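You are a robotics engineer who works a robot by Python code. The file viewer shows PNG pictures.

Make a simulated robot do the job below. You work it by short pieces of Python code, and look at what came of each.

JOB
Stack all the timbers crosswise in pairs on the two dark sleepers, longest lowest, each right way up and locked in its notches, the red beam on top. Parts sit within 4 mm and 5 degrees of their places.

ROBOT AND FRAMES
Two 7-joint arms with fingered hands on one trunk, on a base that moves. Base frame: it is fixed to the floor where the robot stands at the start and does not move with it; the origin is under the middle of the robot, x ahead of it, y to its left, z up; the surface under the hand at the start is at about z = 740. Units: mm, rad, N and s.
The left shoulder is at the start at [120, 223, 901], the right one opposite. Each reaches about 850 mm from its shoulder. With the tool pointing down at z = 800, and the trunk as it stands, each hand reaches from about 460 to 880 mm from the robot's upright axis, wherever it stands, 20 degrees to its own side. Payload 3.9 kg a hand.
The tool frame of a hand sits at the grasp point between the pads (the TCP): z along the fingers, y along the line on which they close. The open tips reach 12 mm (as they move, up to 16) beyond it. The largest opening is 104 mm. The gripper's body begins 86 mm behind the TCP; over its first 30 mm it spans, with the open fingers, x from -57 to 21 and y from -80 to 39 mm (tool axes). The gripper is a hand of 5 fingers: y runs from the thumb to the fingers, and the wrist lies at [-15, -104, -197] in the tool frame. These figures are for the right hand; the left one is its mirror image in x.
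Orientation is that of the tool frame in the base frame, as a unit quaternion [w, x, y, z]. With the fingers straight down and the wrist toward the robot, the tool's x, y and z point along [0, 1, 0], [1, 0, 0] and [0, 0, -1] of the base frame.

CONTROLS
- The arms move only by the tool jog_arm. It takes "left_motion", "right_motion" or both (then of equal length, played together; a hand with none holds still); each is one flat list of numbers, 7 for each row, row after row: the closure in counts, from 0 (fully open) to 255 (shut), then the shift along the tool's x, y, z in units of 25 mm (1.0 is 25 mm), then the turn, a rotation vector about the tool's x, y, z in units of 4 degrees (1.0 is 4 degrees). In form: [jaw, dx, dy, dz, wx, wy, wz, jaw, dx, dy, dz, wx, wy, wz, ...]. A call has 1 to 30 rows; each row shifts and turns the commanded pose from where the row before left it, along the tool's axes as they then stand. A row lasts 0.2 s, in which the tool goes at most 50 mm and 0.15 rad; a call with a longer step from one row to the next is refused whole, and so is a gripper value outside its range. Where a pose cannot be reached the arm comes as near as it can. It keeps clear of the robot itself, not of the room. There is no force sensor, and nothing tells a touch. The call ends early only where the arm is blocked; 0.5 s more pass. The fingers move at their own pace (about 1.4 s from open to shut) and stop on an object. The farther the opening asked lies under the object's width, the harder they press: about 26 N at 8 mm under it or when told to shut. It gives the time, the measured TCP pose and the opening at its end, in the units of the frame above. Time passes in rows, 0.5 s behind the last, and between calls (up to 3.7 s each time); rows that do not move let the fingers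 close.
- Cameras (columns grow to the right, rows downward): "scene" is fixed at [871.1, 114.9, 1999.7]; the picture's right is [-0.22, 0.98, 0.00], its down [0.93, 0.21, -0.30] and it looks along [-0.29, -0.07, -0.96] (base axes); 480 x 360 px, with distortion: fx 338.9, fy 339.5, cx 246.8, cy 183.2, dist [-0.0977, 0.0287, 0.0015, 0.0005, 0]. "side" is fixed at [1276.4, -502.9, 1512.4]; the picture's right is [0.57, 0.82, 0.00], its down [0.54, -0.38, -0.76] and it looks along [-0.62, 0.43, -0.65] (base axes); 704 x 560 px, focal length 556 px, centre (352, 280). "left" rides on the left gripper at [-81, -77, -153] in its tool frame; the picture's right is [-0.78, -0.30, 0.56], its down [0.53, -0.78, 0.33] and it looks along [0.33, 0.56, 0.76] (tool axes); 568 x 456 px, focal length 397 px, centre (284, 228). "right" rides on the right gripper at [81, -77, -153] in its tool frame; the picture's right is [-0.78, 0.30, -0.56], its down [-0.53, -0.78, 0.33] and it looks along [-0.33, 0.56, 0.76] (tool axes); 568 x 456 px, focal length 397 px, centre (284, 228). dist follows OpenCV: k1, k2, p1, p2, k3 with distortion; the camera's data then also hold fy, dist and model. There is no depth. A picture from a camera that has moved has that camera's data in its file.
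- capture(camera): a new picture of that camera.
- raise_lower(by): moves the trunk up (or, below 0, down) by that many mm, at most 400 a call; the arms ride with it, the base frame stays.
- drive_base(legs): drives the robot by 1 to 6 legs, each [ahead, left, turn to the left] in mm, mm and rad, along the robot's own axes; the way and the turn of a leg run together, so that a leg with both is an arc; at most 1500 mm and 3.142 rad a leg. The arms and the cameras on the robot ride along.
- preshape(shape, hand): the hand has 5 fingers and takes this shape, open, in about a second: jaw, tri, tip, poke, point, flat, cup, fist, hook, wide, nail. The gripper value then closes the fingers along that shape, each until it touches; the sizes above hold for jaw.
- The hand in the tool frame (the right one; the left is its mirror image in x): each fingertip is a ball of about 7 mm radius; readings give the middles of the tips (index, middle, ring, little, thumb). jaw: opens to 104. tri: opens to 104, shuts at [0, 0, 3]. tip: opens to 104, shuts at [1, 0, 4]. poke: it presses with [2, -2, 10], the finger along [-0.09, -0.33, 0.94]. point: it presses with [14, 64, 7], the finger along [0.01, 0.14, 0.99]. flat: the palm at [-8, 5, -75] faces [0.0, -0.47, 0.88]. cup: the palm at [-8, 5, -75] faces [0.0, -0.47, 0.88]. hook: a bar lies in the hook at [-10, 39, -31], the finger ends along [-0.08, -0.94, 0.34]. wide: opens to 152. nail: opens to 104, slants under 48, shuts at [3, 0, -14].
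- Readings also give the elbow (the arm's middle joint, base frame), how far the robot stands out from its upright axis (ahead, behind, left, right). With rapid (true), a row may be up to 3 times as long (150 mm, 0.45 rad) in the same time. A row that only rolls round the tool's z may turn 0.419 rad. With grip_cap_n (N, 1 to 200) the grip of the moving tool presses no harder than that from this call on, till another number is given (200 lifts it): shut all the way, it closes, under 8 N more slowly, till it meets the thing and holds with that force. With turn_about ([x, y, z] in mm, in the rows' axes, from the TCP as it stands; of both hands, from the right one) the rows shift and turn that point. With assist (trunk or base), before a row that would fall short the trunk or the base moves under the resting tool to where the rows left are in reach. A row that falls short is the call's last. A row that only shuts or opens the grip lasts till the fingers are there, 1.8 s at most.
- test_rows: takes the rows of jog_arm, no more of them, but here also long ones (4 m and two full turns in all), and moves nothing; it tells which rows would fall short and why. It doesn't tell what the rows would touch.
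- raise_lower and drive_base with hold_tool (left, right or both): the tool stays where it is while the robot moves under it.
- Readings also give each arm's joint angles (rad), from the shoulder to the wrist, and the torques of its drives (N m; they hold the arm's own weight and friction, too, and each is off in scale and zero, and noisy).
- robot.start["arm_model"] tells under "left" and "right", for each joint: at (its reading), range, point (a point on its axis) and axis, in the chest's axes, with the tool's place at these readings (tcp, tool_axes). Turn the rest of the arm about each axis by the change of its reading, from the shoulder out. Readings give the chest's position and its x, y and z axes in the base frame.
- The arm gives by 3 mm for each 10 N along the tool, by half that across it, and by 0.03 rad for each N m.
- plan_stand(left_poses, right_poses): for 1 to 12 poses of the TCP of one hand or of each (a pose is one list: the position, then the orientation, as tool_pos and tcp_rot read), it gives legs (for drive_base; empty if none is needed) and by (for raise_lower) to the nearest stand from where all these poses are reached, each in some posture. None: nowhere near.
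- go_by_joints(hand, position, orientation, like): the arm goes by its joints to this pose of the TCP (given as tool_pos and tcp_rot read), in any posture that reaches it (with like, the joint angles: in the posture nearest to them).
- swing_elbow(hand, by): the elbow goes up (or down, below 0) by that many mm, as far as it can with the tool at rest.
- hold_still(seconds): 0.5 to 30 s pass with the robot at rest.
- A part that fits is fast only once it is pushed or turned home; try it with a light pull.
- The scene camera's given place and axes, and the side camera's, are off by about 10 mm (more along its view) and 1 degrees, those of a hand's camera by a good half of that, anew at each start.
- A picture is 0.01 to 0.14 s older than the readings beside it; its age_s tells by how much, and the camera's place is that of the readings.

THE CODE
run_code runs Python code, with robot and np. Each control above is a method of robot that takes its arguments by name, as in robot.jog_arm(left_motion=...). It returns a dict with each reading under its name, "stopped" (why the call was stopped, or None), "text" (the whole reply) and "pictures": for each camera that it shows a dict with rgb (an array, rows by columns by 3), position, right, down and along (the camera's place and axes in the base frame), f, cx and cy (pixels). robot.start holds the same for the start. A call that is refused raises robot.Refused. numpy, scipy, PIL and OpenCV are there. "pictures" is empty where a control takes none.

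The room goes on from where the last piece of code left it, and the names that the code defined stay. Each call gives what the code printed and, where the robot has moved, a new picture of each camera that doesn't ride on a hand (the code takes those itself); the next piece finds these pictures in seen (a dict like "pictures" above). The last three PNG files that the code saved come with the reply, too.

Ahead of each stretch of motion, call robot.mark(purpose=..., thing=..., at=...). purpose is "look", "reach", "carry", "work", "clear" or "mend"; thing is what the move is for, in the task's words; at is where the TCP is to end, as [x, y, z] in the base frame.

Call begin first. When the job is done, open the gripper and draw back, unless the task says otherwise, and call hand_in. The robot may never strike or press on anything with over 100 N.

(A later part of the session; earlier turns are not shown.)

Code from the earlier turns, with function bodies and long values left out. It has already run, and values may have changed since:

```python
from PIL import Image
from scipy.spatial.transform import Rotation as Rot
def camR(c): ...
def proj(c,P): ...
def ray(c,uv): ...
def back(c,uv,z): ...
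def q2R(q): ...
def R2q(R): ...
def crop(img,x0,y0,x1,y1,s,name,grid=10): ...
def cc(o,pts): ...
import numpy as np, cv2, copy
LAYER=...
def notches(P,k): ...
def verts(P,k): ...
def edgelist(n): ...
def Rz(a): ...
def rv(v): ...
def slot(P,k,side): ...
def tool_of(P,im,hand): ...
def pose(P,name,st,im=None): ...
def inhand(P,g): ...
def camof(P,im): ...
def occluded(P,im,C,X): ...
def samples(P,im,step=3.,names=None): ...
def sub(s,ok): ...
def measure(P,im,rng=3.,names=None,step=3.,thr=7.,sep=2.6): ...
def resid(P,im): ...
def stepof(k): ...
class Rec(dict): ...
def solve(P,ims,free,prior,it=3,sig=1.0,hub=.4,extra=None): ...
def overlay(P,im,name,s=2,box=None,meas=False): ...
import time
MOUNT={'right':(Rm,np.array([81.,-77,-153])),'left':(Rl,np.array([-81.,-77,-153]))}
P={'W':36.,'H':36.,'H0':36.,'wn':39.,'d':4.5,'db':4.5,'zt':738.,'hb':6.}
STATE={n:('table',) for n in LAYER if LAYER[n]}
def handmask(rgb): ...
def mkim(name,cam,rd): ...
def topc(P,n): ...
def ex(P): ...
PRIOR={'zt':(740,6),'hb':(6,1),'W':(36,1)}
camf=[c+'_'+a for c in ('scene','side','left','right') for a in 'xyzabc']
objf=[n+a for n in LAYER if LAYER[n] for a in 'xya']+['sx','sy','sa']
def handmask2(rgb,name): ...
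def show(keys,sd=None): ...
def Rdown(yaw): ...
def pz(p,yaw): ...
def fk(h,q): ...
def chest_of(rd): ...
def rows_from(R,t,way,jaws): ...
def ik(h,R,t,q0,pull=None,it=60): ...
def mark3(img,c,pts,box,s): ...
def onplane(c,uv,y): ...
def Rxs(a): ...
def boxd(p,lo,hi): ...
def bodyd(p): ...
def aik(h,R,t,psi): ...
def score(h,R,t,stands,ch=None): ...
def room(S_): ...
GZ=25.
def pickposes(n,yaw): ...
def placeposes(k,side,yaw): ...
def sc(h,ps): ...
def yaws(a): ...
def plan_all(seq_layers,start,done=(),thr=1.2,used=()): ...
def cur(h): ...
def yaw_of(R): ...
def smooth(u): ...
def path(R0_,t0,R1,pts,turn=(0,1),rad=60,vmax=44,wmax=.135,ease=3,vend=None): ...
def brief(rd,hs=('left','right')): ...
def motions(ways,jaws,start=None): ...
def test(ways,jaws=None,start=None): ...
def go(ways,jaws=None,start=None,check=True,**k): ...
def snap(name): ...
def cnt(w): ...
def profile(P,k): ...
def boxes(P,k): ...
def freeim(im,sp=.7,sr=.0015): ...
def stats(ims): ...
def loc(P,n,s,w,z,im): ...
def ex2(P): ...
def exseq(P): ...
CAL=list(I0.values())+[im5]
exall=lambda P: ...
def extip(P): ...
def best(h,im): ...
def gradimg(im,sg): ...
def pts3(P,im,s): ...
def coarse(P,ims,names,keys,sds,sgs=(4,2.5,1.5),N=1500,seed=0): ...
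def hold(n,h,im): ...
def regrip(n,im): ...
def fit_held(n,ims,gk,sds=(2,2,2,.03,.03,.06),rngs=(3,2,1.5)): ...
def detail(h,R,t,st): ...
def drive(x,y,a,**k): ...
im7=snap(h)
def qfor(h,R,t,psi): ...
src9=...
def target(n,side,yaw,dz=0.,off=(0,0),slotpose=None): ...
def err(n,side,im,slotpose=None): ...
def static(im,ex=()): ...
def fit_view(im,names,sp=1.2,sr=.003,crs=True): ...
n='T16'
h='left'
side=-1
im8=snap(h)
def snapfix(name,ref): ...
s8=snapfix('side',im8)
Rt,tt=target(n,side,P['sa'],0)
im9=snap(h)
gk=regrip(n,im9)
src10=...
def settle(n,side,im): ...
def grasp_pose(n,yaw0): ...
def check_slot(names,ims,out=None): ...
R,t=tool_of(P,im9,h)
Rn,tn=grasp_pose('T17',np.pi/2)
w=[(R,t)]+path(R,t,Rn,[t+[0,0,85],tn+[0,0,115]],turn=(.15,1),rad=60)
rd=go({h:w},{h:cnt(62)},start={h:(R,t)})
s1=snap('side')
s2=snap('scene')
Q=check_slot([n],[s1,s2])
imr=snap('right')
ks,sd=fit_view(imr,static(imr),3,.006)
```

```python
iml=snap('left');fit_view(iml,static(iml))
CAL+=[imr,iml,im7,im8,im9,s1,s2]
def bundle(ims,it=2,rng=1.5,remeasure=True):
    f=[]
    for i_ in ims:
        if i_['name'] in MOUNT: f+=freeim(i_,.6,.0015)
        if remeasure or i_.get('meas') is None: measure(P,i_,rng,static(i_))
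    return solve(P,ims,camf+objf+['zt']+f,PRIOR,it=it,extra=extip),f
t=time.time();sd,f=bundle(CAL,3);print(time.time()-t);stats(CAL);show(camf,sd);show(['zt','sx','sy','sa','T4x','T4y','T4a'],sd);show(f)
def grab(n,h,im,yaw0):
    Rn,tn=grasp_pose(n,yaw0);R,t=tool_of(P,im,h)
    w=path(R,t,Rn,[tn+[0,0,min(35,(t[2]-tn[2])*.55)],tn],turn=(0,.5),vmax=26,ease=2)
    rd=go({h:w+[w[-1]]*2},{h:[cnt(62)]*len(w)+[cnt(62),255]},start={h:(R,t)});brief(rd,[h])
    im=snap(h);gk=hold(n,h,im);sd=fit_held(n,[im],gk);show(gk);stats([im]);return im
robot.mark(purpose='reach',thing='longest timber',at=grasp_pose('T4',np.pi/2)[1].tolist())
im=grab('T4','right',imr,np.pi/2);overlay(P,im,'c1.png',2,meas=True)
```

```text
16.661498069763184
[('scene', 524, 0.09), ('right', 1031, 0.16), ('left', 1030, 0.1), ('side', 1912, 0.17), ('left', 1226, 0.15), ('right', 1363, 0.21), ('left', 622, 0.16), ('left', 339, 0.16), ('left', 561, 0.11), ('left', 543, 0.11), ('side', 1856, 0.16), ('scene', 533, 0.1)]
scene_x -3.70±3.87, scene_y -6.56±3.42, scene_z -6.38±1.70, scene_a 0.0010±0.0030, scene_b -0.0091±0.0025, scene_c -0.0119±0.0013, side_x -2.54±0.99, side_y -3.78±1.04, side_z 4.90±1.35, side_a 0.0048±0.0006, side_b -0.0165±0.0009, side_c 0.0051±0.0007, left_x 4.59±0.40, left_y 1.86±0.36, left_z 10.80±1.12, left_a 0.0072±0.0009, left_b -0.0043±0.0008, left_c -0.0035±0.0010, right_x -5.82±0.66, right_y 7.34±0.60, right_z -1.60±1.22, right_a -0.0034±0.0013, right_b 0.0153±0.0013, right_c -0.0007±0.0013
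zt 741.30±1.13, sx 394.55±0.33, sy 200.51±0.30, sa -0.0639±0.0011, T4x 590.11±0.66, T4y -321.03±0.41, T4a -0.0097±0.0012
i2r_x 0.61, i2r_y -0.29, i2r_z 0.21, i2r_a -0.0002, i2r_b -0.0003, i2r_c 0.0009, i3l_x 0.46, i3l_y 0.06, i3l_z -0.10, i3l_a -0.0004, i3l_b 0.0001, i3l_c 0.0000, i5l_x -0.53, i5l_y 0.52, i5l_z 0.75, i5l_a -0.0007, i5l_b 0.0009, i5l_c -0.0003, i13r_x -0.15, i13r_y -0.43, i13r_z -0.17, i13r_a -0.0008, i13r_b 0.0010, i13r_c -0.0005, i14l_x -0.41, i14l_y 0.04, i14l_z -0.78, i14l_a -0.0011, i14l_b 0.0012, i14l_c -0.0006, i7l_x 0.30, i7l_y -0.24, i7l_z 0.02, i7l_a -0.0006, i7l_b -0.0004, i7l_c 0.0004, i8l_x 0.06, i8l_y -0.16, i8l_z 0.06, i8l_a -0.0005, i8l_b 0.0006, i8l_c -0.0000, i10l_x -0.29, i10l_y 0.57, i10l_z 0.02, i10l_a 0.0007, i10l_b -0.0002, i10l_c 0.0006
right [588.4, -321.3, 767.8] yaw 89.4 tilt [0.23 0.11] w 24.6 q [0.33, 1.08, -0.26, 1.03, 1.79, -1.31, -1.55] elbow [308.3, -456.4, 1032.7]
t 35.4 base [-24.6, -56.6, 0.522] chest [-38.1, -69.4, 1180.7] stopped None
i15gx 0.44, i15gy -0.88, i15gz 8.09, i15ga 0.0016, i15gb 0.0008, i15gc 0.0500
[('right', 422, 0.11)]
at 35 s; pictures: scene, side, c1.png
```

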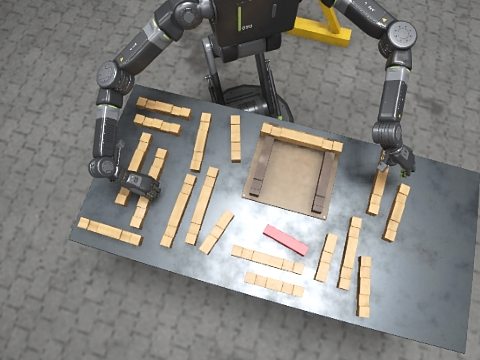

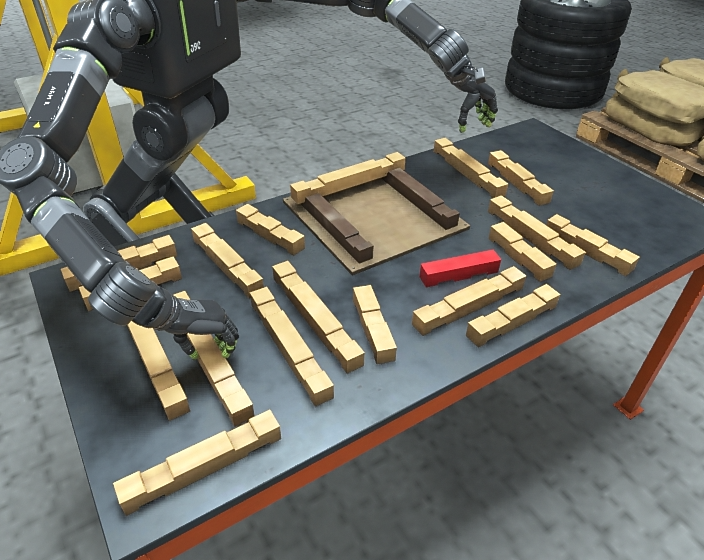

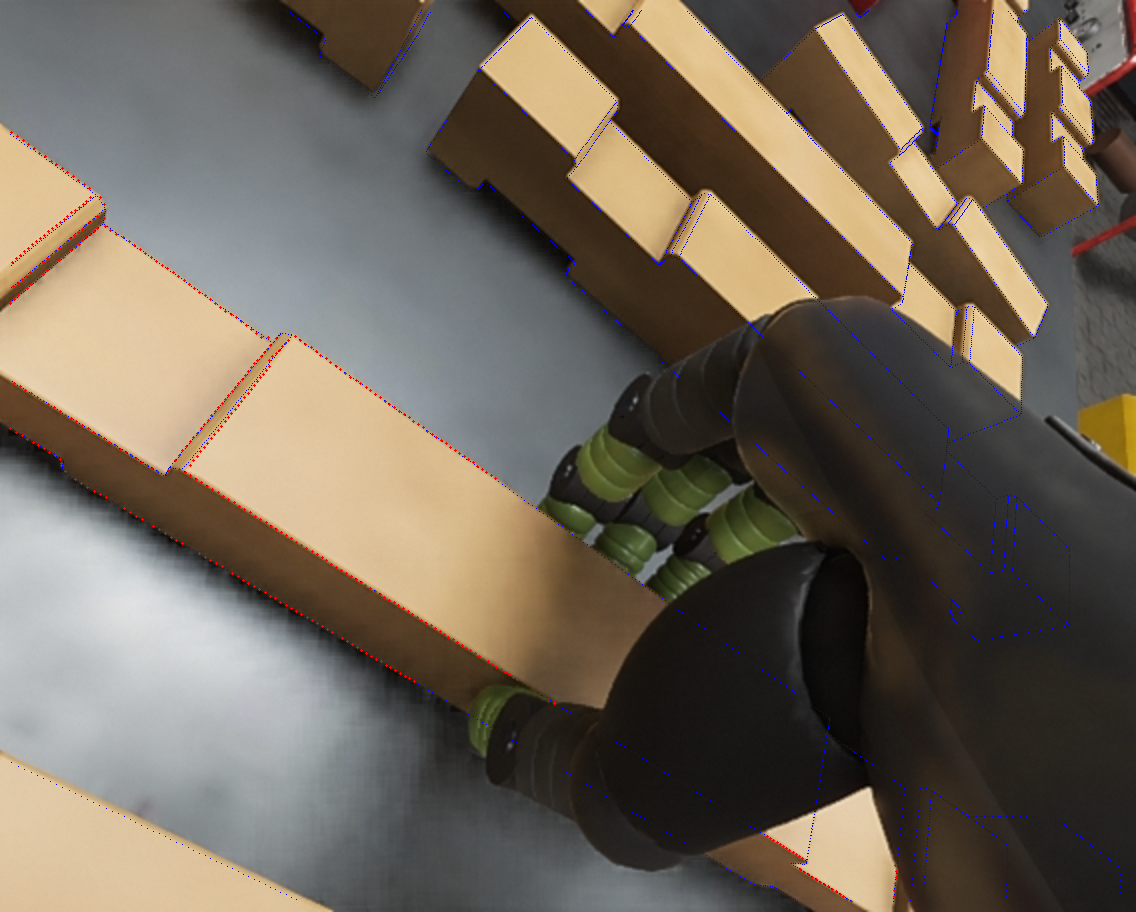

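```python
src11=r'''
def clearance(h,way,n=None,jaw=62):
    """least distance of the held timber (or the open fingertips) from the other parts, for each pose"""
    if n:
        Rg,tg=inhand(P,STATE[n][2]);L=P['L%d'%LAYER[n]]/2
        X=np.array([(s,w_,z) for s in np.linspace(-L,L,33) for w_ in(-18,0,18) for z in (0,18,36)])@Rg.T+tg;r=0
    else:
        m=1 if h=='right' else -1;y=jaw/2+7
        X=np.array([(m*6,y,4),(-m*11,y,4),(-m*28,y,0),(-m*43,y,-12),(0,-y,3),(0,-y-8,-25),(0,y+8,-25),(-m*28,y+8,-25)]);r=7
    obs=[]
    for o,st in STATE.items():
        if st[0]=='held': continue
        R,t=pose(P,o,st);L=P['L%d'%LAYER[o]]/2;obs.append((R,t,L))
    out=[]
    for R,t in way:
        Y=X@R.T+t;out.append(min(boxd((Y-t_)@R_,(-L,-18,0),(L,18,36)).min() for R_,t_,L in obs)-r)
    return np.round(out).astype(int)
def top():
    return max([pose(P,o,st)[1][2]+36 for o,st in STATE.items() if st[0]=='slot'])
def expect(n):
    _,h,g=STATE[n];g2=g+'e';m=1 if h=='right' else -1
    for a in 'xyzabc': P[g2+a]=P[g+a]
    P[g2+'b']=m*EXP[0];P[g2+'c']=m*EXP[1];STATE[n]=('held',h,g2)
def carry_path(n,side,yaw,R,t,hover=25,via=None,turn=(.15,.85)):
    Rt,tt=target(n,side,yaw,hover);zc=max(top()+GZ+35,tt[2]+30)
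    pts=[[t[0],t[1],max(t[2],min(zc,t[2]+110))]] if t[2]<zc-30 else []
    pts+=(via or [])+[[tt[0],tt[1],zc],tt]
    return path(R,t,Rt,pts,turn=turn,rad=55,vmax=42,wmax=.12)
def look(n,side,h,sds=(1.5,1.5,1.5,.02,.03,.03),crs=False):
    im=snap(h);gk=regrip(n,im);sd=fit_held(n,[im],gk,sds);show(gk);stats([im])
    ks,sd=fit_view(im,static(im),.7,.0015,crs);show(ks);stats([im])
    e=err(n,side,im);print('ERR',n,np.round(e,2));return im,e
def below(n,side):
    """the place as the timbers under it really lie"""
    k=LAYER[n];R,t=slot(P,k,side)
    if k==1: return R,t
    under=[o for o in LAYER if LAYER[o]==k-1];du=[];dv=[]
    for o in under:
        Ro,to=pose(P,o,STATE[o]);Rn,tn=slot(P,k-1,STATE[o][1]);s=(Rn.T@(t-tn))[0]
        dlt=R.T@((Ro@[s,0,0]+to)-(Rn@[s,0,0]+tn));du.append(dlt[0]);dv.append(dlt[1])
    return R,t+R@np.array([np.mean(du),np.mean(dv),0])*.6
def lower(n,side,yaw,im):
    h=STATE[n][1];R,t=tool_of(P,im,h);Rt,tt=target(n,side,yaw,0,slotpose=below(n,side));z0=t[2]-tt[2]
    zs=[z for z in (z0-(z0-17)*.5,17) if z0>17]+[12,7,3,0,-1]
    rd=go({h:[(Rt,tt+[0,0,z]) for z in zs]},start={h:(R,t)});brief(rd,[h])
'''
open('lib11.py','w').write(src11);exec(src11)
EXP=[.03,.03]
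n='T4';h='right';side=1;yaw=P['sa']
expect(n);R,t=tool_of(P,im,h);w=carry_path(n,side,yaw,R,t);print(len(w),clearance(h,w,n))
robot.mark(purpose='carry',thing='longest timber',at=target(n,side,yaw)[1].tolist())
rd=go({h:w},start={h:(R,t)});brief(rd,[h])
im,e=look(n,side,h);overlay(P,im,'c1.png',2,meas=True)
```

```text
21 [24 24 42 69 73 67 66 65 65 65 58 57 56 56 56 56 56 56 44 22 11]
right [507.2, 193.2, 829.5] yaw -2.0 tilt [-0.11 -1.54] w 24.4 q [0.88, 0.0, -0.85, 1.21, -0.02, -1.65, 1.25] elbow [318.2, -100.4, 978.0]
t 40.6 base [-24.6, -56.6, 0.522] chest [-39.9, -66.1, 1181.4] stopped None
i16gx -0.09, i16gy -1.05, i16gz 8.16, i16ga 0.0063, i16gb 0.0139, i16gc 0.0281
[('right', 413, 0.17)]
i16r_x 0.14, i16r_y -0.30, i16r_z 0.95, i16r_a -0.0004, i16r_b -0.0007, i16r_c -0.0009
[('right', 515, 0.23)]
ERR T4 [-1.28 -0.25 26.47  0.51  0.8   0.08]
at 41 s; pictures: scene, side, c1.png
```

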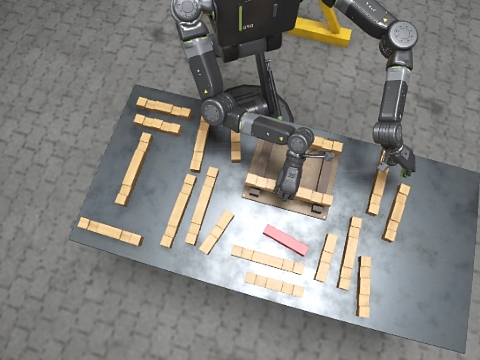

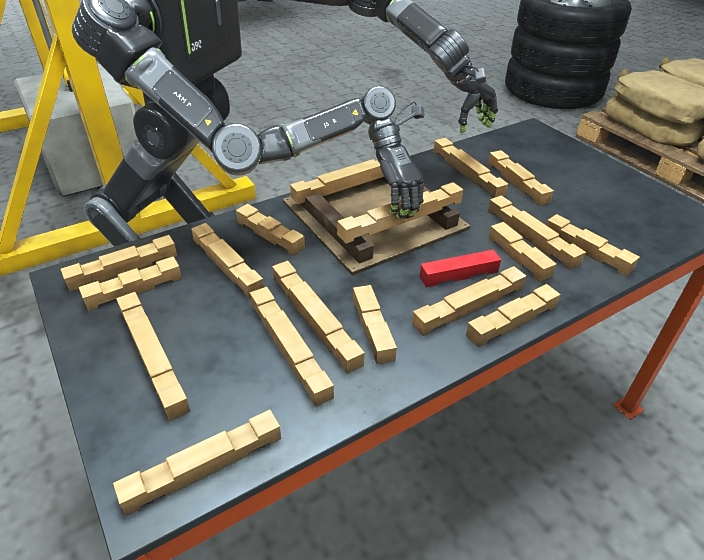

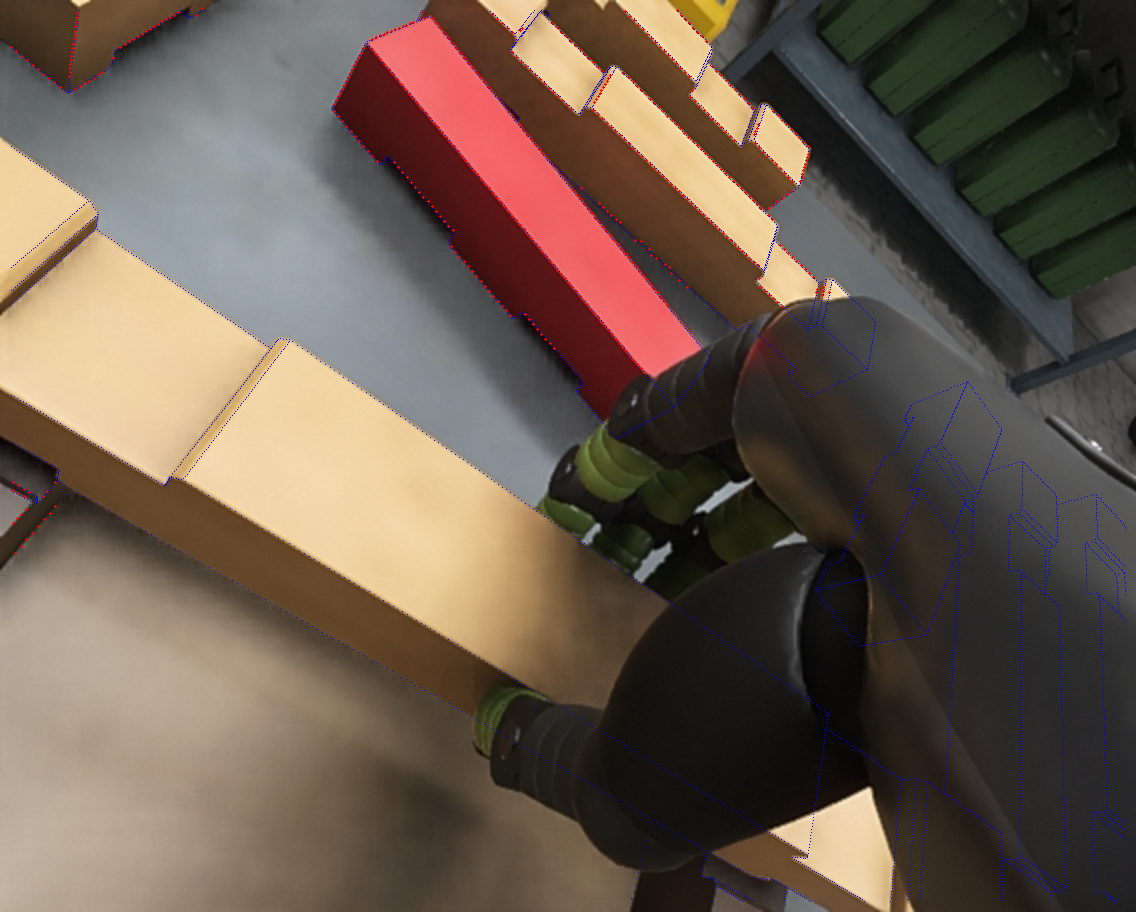

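```python
def withfixed(n,side,im,names=('side','scene')):
    h=im['name'];fx=[]
    for c in names:
        s=snap(c);s['tools']=dict(s['tools']);s['tools'][h]=im['tools'][h];s['id']=im['id'];s['state']=dict(STATE);fx.append(s)
    ks=[im['id']+h[0]+'_'+a for a in 'xyzabc'];gk=[STATE[n][2]+a for a in 'xyzabc']
    for rng in (2,1.5):
        measure(P,im,1.5)
        for s in fx: measure(P,s,rng,[n])
        sd=solve(P,[im]+fx,ks+gk,PRIOR,it=2)
    stats([im]+fx);e=err(n,side,im);print('ERR2',n,np.round(e,2),'sd',np.round([sd[k] for k in ks[:3]],2));return fx,e
fx,e=withfixed(n,side,im)
lower(n,side,yaw,im)
im,e=look(n,side,h,(1,1,1,.02,.02,.02));fx,e=withfixed(n,side,im)
overlay(P,im,'c1.png',2,meas=True);overlay(P,fx[0],'c2.png',5,(270,110,480,280))
```

```text
[('right', 926, 0.2), ('side', 96, 0.17), ('scene', 44, 0.07)]
ERR2 T4 [-1.32 -0.35 26.33  0.52  0.73  0.11] sd [0.16 0.13 0.21]
right [508.1, 193.9, 801.9] yaw -2.1 tilt [ 0.47 -1.14] w 24.4 q [0.86, 0.0, -0.88, 1.17, -0.03, -1.58, 1.3] elbow [315.9, -106.6, 968.9]
t 42.1 base [-24.6, -56.6, 0.522] chest [-40.3, -67.5, 1183.1] stopped None
i19gx -0.18, i19gy -1.37, i19gz 7.95, i19ga 0.0074, i19gb 0.0178, i19gc 0.0293
[('right', 436, 0.15)]
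i19r_x -0.57, i19r_y -0.37, i19r_z -0.06, i19r_a -0.0002, i19r_b 0.0005, i19r_c -0.0005
[('right', 543, 0.31)]
ERR T4 [-0.53 -0.4   0.55  0.08  0.02 -0.02]
[('right', 980, 0.2), ('side', 95, 0.12), ('scene', 38, 0.06)]
ERR2 T4 [-0.54 -0.6   0.28  0.07 -0.02 -0.01] sd [0.14 0.09 0.2 ]
at 42 s; pictures: scene, side, c1.png, c2.png
```

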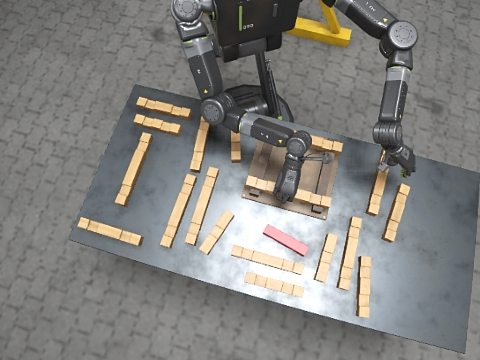

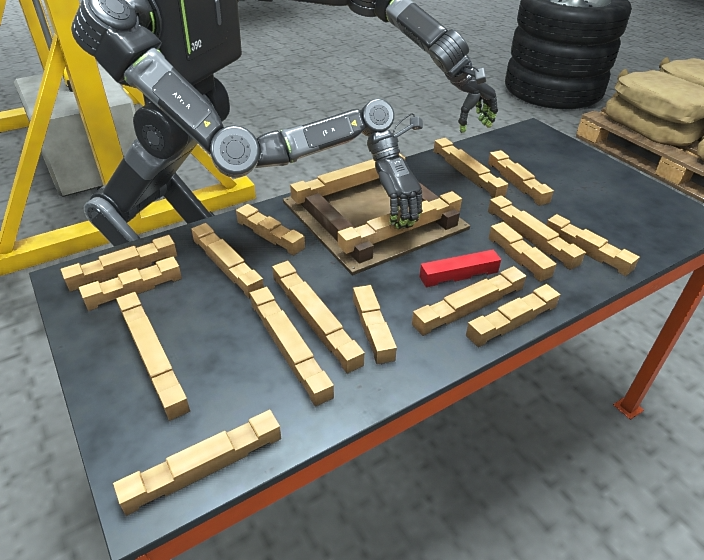

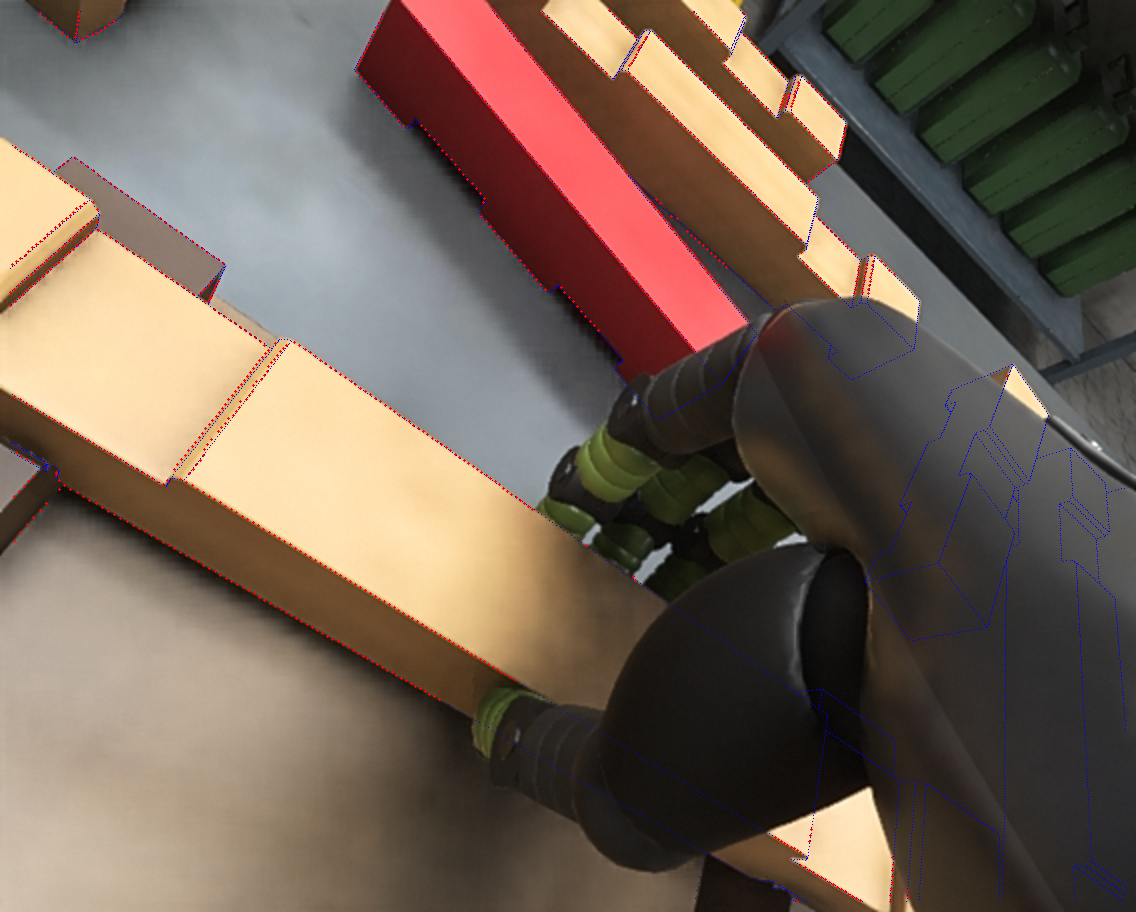

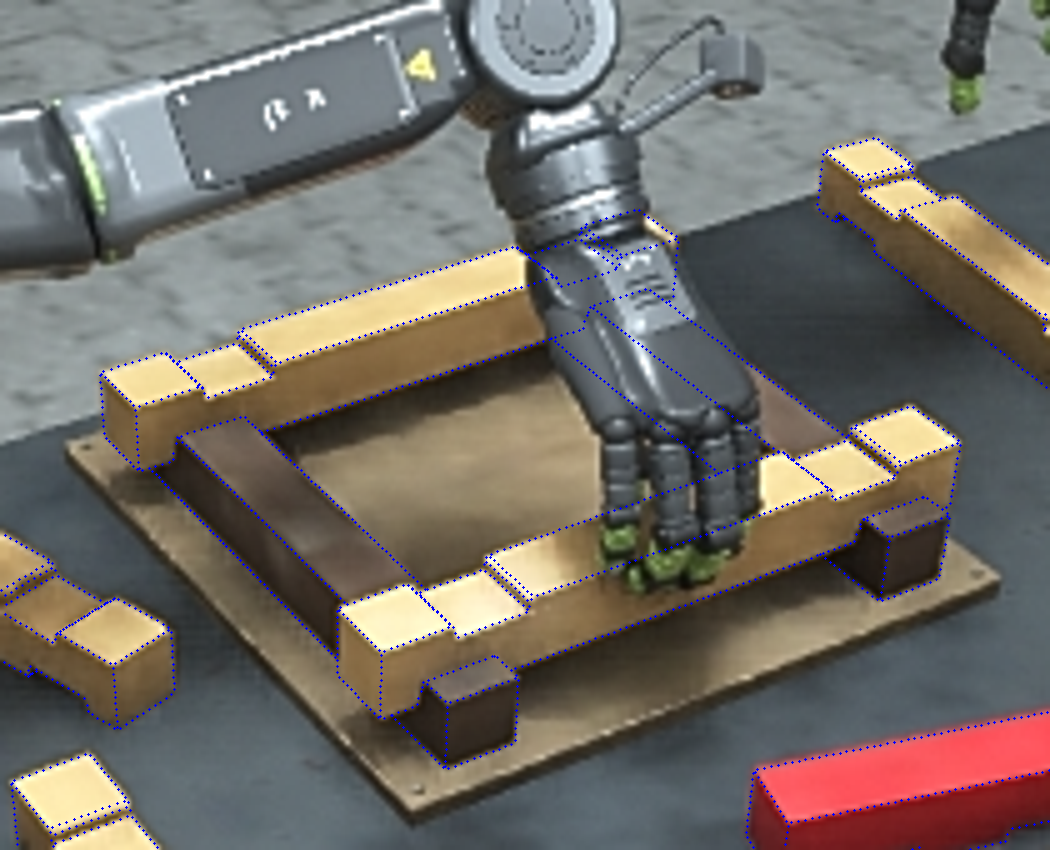

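```python
src12=r'''
NAME=lambda n:'red beam' if n=='RED' else 'timber of layer %d (%d mm)'%(LAYER[n],P['L%d'%LAYER[n]])
def release(n,side,im,up=50,then=None,turn=(.2,1),jaw=62):
    h=STATE[n][1];R,t=tool_of(P,im,h);e=err(n,side,im)
    assert abs(e[2])<1.6 and abs(e[4])<.7,'not seated'
    if then is None: w=path(R,t,R,[t+[0,0,up]],vmax=25,ease=1.5)
    else: w=path(R,t,then[0],[t+[0,0,max(up,85)]]+list(then[1]),turn=turn,rad=60)
    settle(n,side,im);print('clear',clearance(h,w,jaw=jaw))
    robot.mark(purpose='clear',thing=NAME(n),at=w[-1][1].tolist())
    rd=go({h:[(R,t)]+w},{h:cnt(jaw)},start={h:(R,t)});brief(rd,[h])
def here(h):
    im=snap(h);ks,sd=fit_view(im,static(im),.8,.0015,False);show(ks);stats([im]);return im
def reach(n,h,yaw0,im,via=None,turn=(0.05,.8),zc=None,dry=False):
    Rn,tn=grasp_pose(n,yaw0);R,t=tool_of(P,im,h)
    zc=zc or tn[2]+90
    pts=(via or [])+([[tn[0],tn[1],zc]] if np.linalg.norm((t-tn)[:2])>25 else [tn+[0,0,35]])+[tn]
    w=path(R,t,Rn,pts,turn=turn if len(pts)>2 or np.linalg.norm((t-tn)[:2])>25 else (0,.5),rad=55,vmax=44 if np.linalg.norm(t-tn)>200 else 28,ease=3 if np.linalg.norm(t-tn)>200 else 2)
    cl=clearance(h,w);print(len(w),cl)
    if dry: return test({h:w},start={h:(R,t)})
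    assert cl.min()>=8 and len(w)<=28
    robot.mark(purpose='reach',thing=NAME(n),at=tn.tolist())
    rd=go({h:w+[w[-1]]*2},{h:[cnt(62)]*len(w)+[cnt(62),255]},start={h:(R,t)});brief(rd,[h])
    im=snap(h);gk=hold(n,h,im);sd=fit_held(n,[im],gk);show(gk);stats([im])
    assert 18<rd[h+'_gripper_width']<38
    return im
def carry(n,side,yaw,im,dry=False,exp=True,**k):
    h=STATE[n][1]
    if exp: expect(n)
    R,t=tool_of(P,im,h);w=carry_path(n,side,yaw,R,t,**k);cl=clearance(h,w,n);print(len(w),cl)
    if dry: return test({h:w},start={h:(R,t)})
    assert cl.min()>=7 and len(w)<=30
    robot.mark(purpose='carry',thing=NAME(n),at=target(n,side,yaw)[1].tolist())
    rd=go({h:w},start={h:(R,t)});brief(rd,[h])
    im,e=look(n,side,h);fx,e=withfixed(n,side,im);return im,fx,e
def seat(n,side,yaw,im):
    h=STATE[n][1];e=err(n,side,im)
    assert abs(e[0])<6 and abs(e[1])<6 and 18<e[2]<32 and np.median(np.abs(resid(P,im)))<.4
    lower(n,side,yaw,im)
    im,e=look(n,side,h,(1,1,1,.02,.02,.02));fx,e=withfixed(n,side,im);return im,fx,e
def view(im,fx):
    a=overlay(P,im,None,2,meas=True);b=overlay(P,fx[0],None,4,(265,50,485,278))
    Image.fromarray(np.hstack([a,b])).save('c1.png')
'''
open('lib12.py','w').write(src12);exec(src12)
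release('T4',1,im)
im=here('right')
im=reach('T3','right',np.pi/2,im,via=[[505,0,870]])
overlay(P,im,'c1.png',1,meas=True)
```

```text
clear [12 24 34]
right [508.2, 192.3, 852.0] yaw -2.1 tilt [ 0.47 -1.14] w 62.3 q [0.9, 0.01, -0.84, 1.25, -0.01, -1.7, 1.24] elbow [324.5, -103.6, 980.3]
t 44.4 base [-24.6, -56.6, 0.522] chest [-40.3, -67.5, 1183.1] stopped None
i22r_x 0.22, i22r_y -0.76, i22r_z 1.08, i22r_a 0.0014, i22r_b 0.0007, i22r_c 0.0007
[('right', 1001, 0.22)]
19 [35 36 39 43 49 55 71 80 78 77 76 74 79 81 71 55 23 13 13]
right [524.2, -402.8, 766.6] yaw 86.1 tilt [0.12 0.11] w 24.5 q [0.16, 1.49, -0.79, 1.18, 2.57, -0.97, -1.88] elbow [287.5, -514.8, 1143.4]
t 51.2 base [-24.6, -56.6, 0.522] chest [-38.3, -69.0, 1182.4] stopped None
i23gx -1.16, i23gy -1.04, i23gz 6.14, i23ga -0.0057, i23gb -0.0002, i23gc 0.0736
[('right', 473, 0.16)]
at 51 s; pictures: scene, side, c1.png
```

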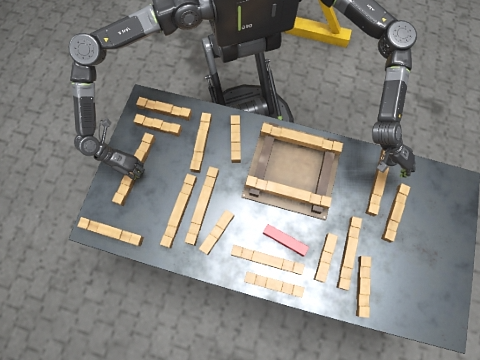

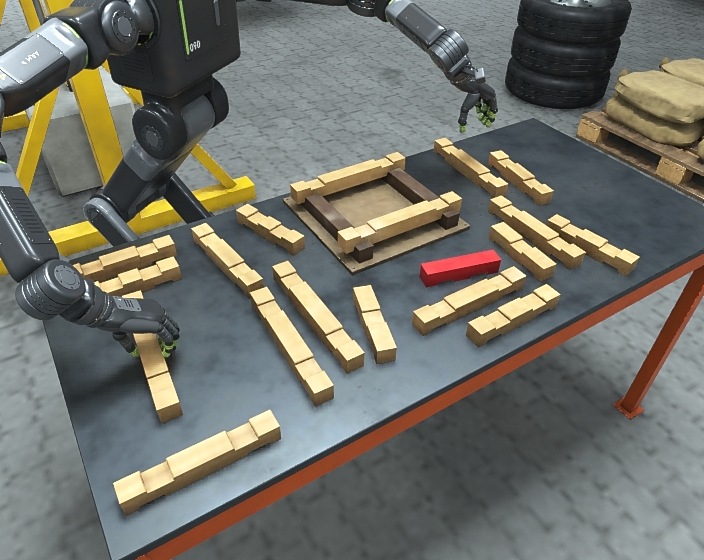

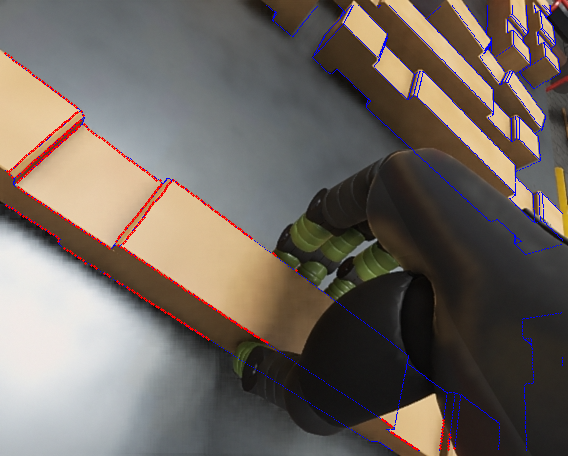

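```python
EXP=[.02,.035]
n='T3';side=1;yaw=P['sa']+np.pi/2
im,fx,e=carry(n,side,yaw,im);view(im,fx)
```

```text
22 [31 31 51 76 78 76 78 72 72 73 73 75 47 40 40 40 41 41 41 37 22 11]
right [400.1, 303.2, 850.7] yaw 88.6 tilt [ 1.03 -0.01] w 24.3 q [0.99, 0.02, -0.96, 1.16, 0.85, -1.13, -0.18] elbow [337.3, -98.3, 1004.5]
t 56.7 base [-24.6, -56.6, 0.522] chest [-39.2, -65.2, 1183.9] stopped None
i24gx -2.36, i24gy -1.53, i24gz 6.35, i24ga -0.0017, i24gb 0.0513, i24gc 0.0245
[('right', 477, 0.08)]
i24r_x 0.29, i24r_y -0.14, i24r_z 0.31, i24r_a 0.0012, i24r_b -0.0004, i24r_c -0.0002
[('right', 352, 0.39)]
ERR T3 [ 3.800e-01 -2.100e-01  2.686e+01  1.000e-02  1.790e+00  9.200e-01]
[('right', 837, 0.17), ('side', 77, 0.2), ('scene', 7, 0.31)]
ERR2 T3 [ 0.82 -0.13 26.57  0.05  1.77  0.88] sd [0.42 0.2  0.34]
at 57 s; pictures: scene, side
```

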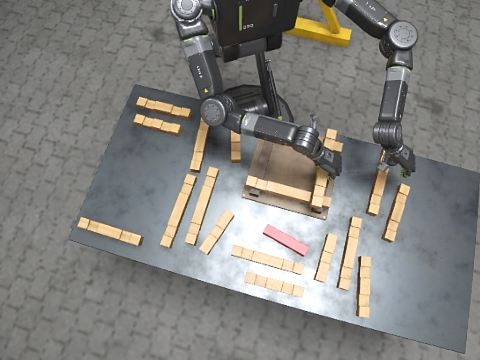

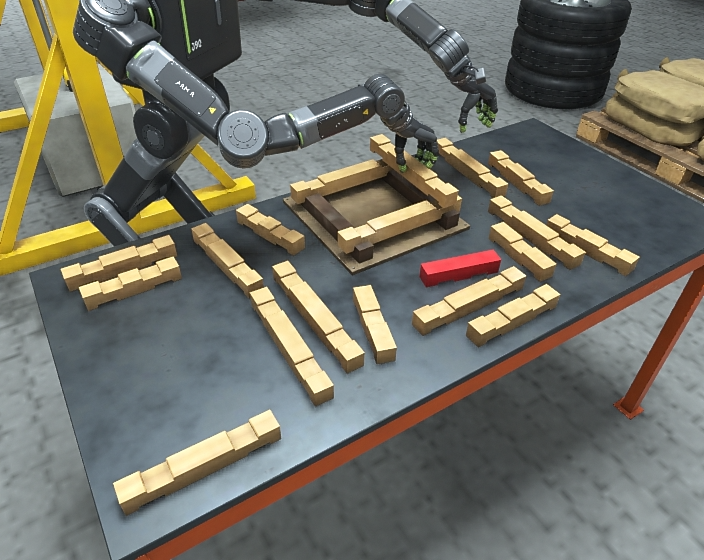

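View /workdir/runs/start0/c1.png

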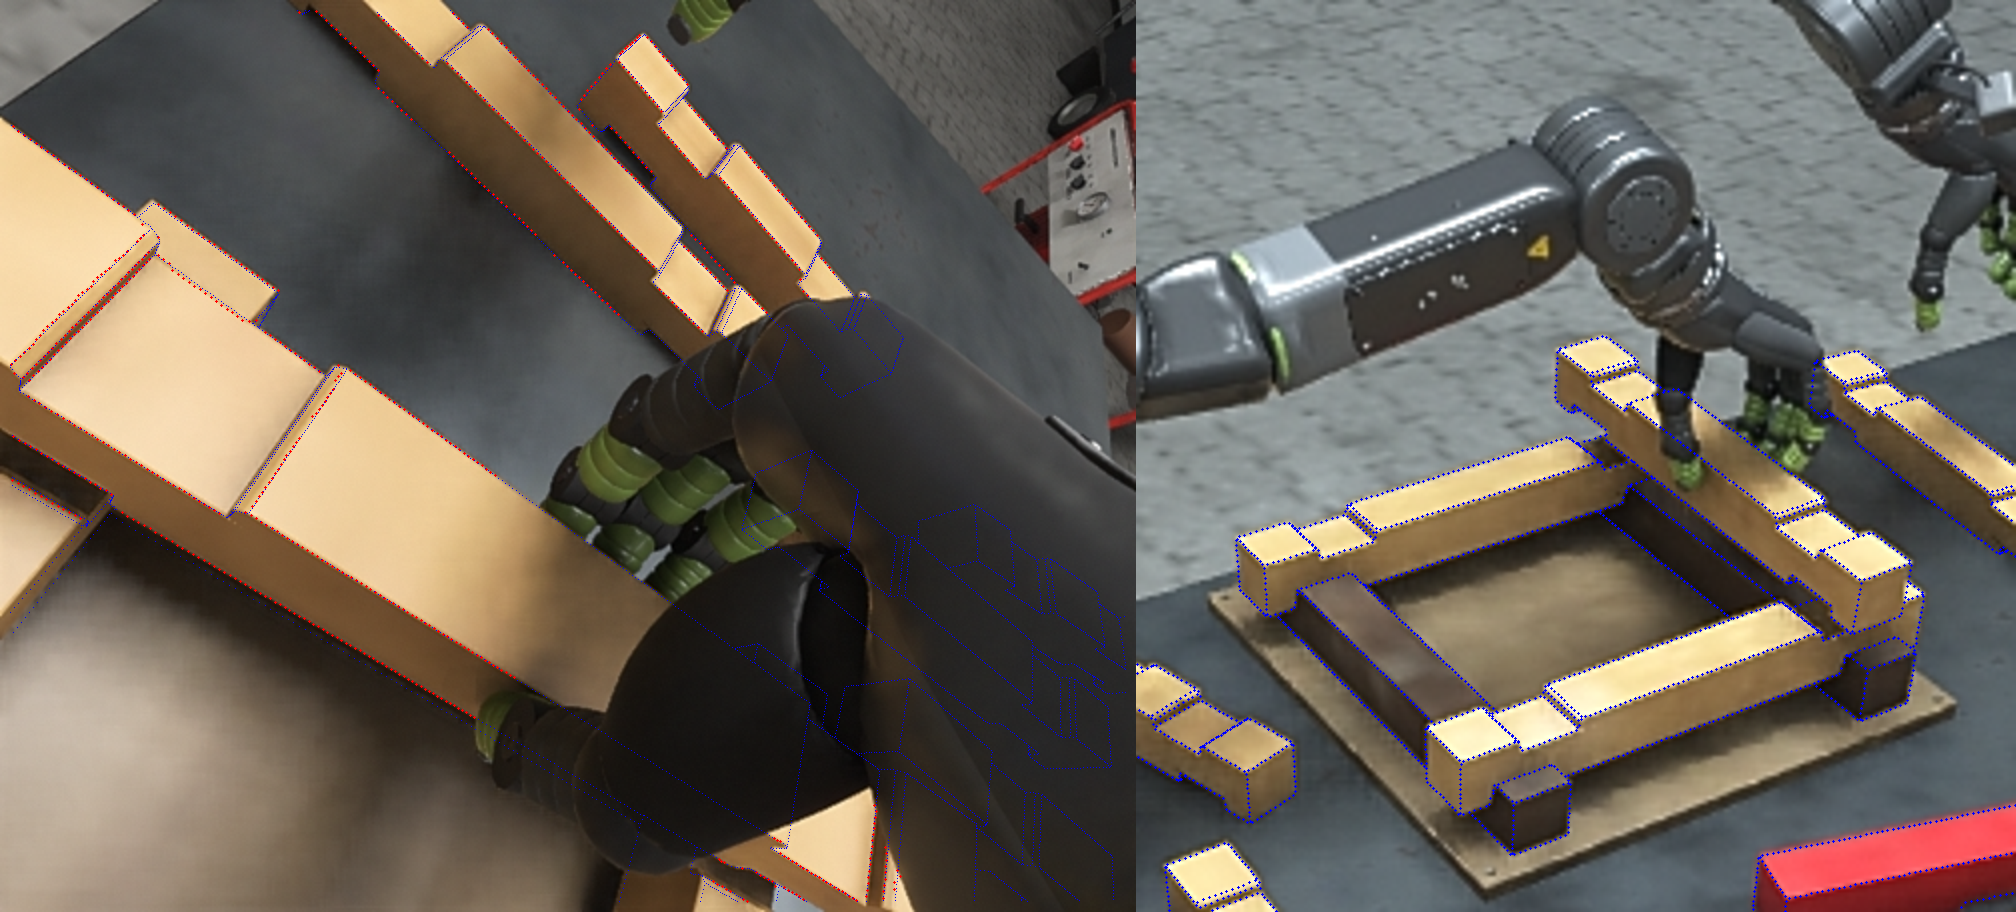

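```python
src13=r'''
def withfixed(n,side,im,names=('side','scene')):
    h=im['name'];fx=[]
    for c in names:
        s=snap(c);s['tools']=dict(s['tools']);s['tools'][h]=im['tools'][h];s['id']=im['id'];s['state']=dict(STATE);fx.append(s)
    ks=[im['id']+h[0]+'_'+a for a in 'xyzabc'];gk=[STATE[n][2]+a for a in 'xyzabc']
    k=LAYER[n];und=[o for o,s in STATE.items() if s[0]=='slot' and max(1,k-2)<=LAYER[o]<=k]
    uk=[o+a for o in und for a in('du','dv','rw')]
    for u in uk: PRIOR[u]=(P[u],.003 if u.endswith('rw') else .5)
    for rng in (4,2.5,1.5):
        measure(P,im,rng)
        for s in fx: measure(P,s,min(rng,2),[n]+und)
        sd=solve(P,[im]+fx,ks+gk+uk,PRIOR,it=2,hub=max(.4,rng/3))
    stats([im]+fx);e=err(n,side,im);print('ERR2',n,np.round(e,2).tolist(),'sd',np.round([sd[k] for k in ks[:3]],2))
    print('  '.join('%s %.1f %.1f %.2f'%(o,P[o+'du'],P[o+'dv'],np.degrees(P[o+'rw'])) for o in und));return fx,e
def view(im,fx):
    a=overlay(P,im,None,2,meas=True)[:,:];b=overlay(P,fx[0],None,4,(275,50,475,278))
    a=np.hstack([a,b]);Image.fromarray(a).resize((1450,683),Image.LANCZOS).save('c1.png')
'''
open('lib13.py','w').write(src13);exec(src13)
np.set_printoptions(suppress=True)
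fx,e=withfixed(n,side,im);view(im,fx)
```

```text
[('right', 905, 0.17), ('side', 259, 0.18), ('scene', 86, 0.13)]
ERR2 T3 [1.91, -0.46, 26.99, 0.01, 1.78, 0.89] sd [0.25 0.29 0.3 ]
T4 -0.7 -0.6 0.04  T16 -0.2 -0.1 0.23
at 57 s; pictures: c1.png
```

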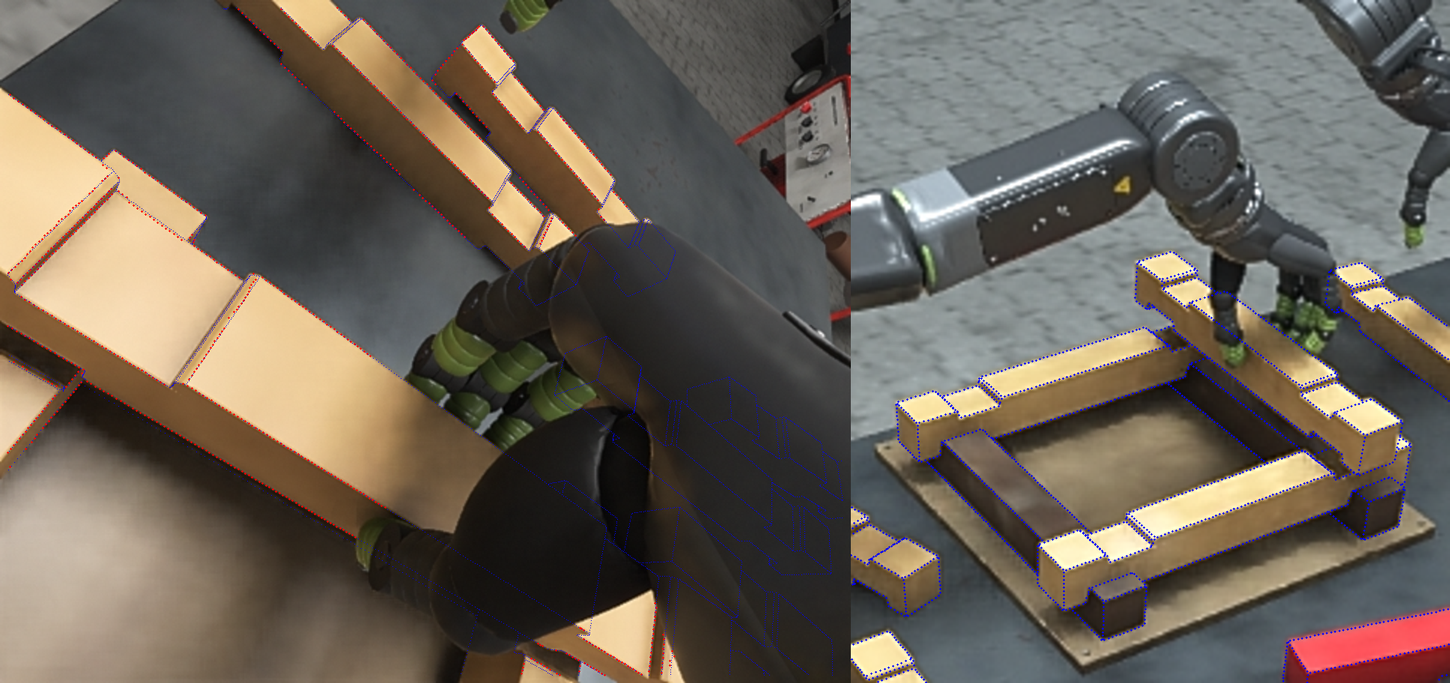

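```python
def look(n,side,h,sds=(1.5,1.5,1.5,.02,.03,.03),crs=True):
    im=snap(h);gk=regrip(n,im);sd=fit_held(n,[im],gk,sds);show(gk)
    ks,sd=fit_view(im,static(im),1.1,.002,crs);show(ks)
    e=err(n,side,im);print('ERR',n,np.round(e,2).tolist());return im,e
im,fx,e=seat(n,side,yaw,im);view(im,fx)
```

```text
right [397.0, 303.3, 826.6] yaw 87.5 tilt [ 3.2  -0.41] w 25.7 q [0.96, 0.01, -0.99, 1.16, 0.78, -1.08, -0.15] elbow [330.3, -92.2, 996.4]
t 58.1 base [-24.6, -56.6, 0.522] chest [-39.7, -67.4, 1182.9] stopped None
i29gx -2.31, i29gy -1.92, i29gz 6.05, i29ga 0.0165, i29gb 0.0320, i29gc 0.0381
i29r_x 0.62, i29r_y -0.52, i29r_z 1.42, i29r_a 0.0007, i29r_b 0.0000, i29r_c 0.0007
ERR T3 [-0.09, -2.54, 4.42, -1.29, -1.41, -1.03]
[('right', 934, 0.13), ('side', 248, 0.18), ('scene', 91, 0.11)]
ERR2 T3 [0.03, -2.36, 4.2, -1.26, -1.38, -1.02] sd [0.24 0.26 0.24]
T4 -0.7 -0.2 0.10  T16 -0.1 -0.3 0.25
at 58 s; pictures: scene, side, c1.png
```

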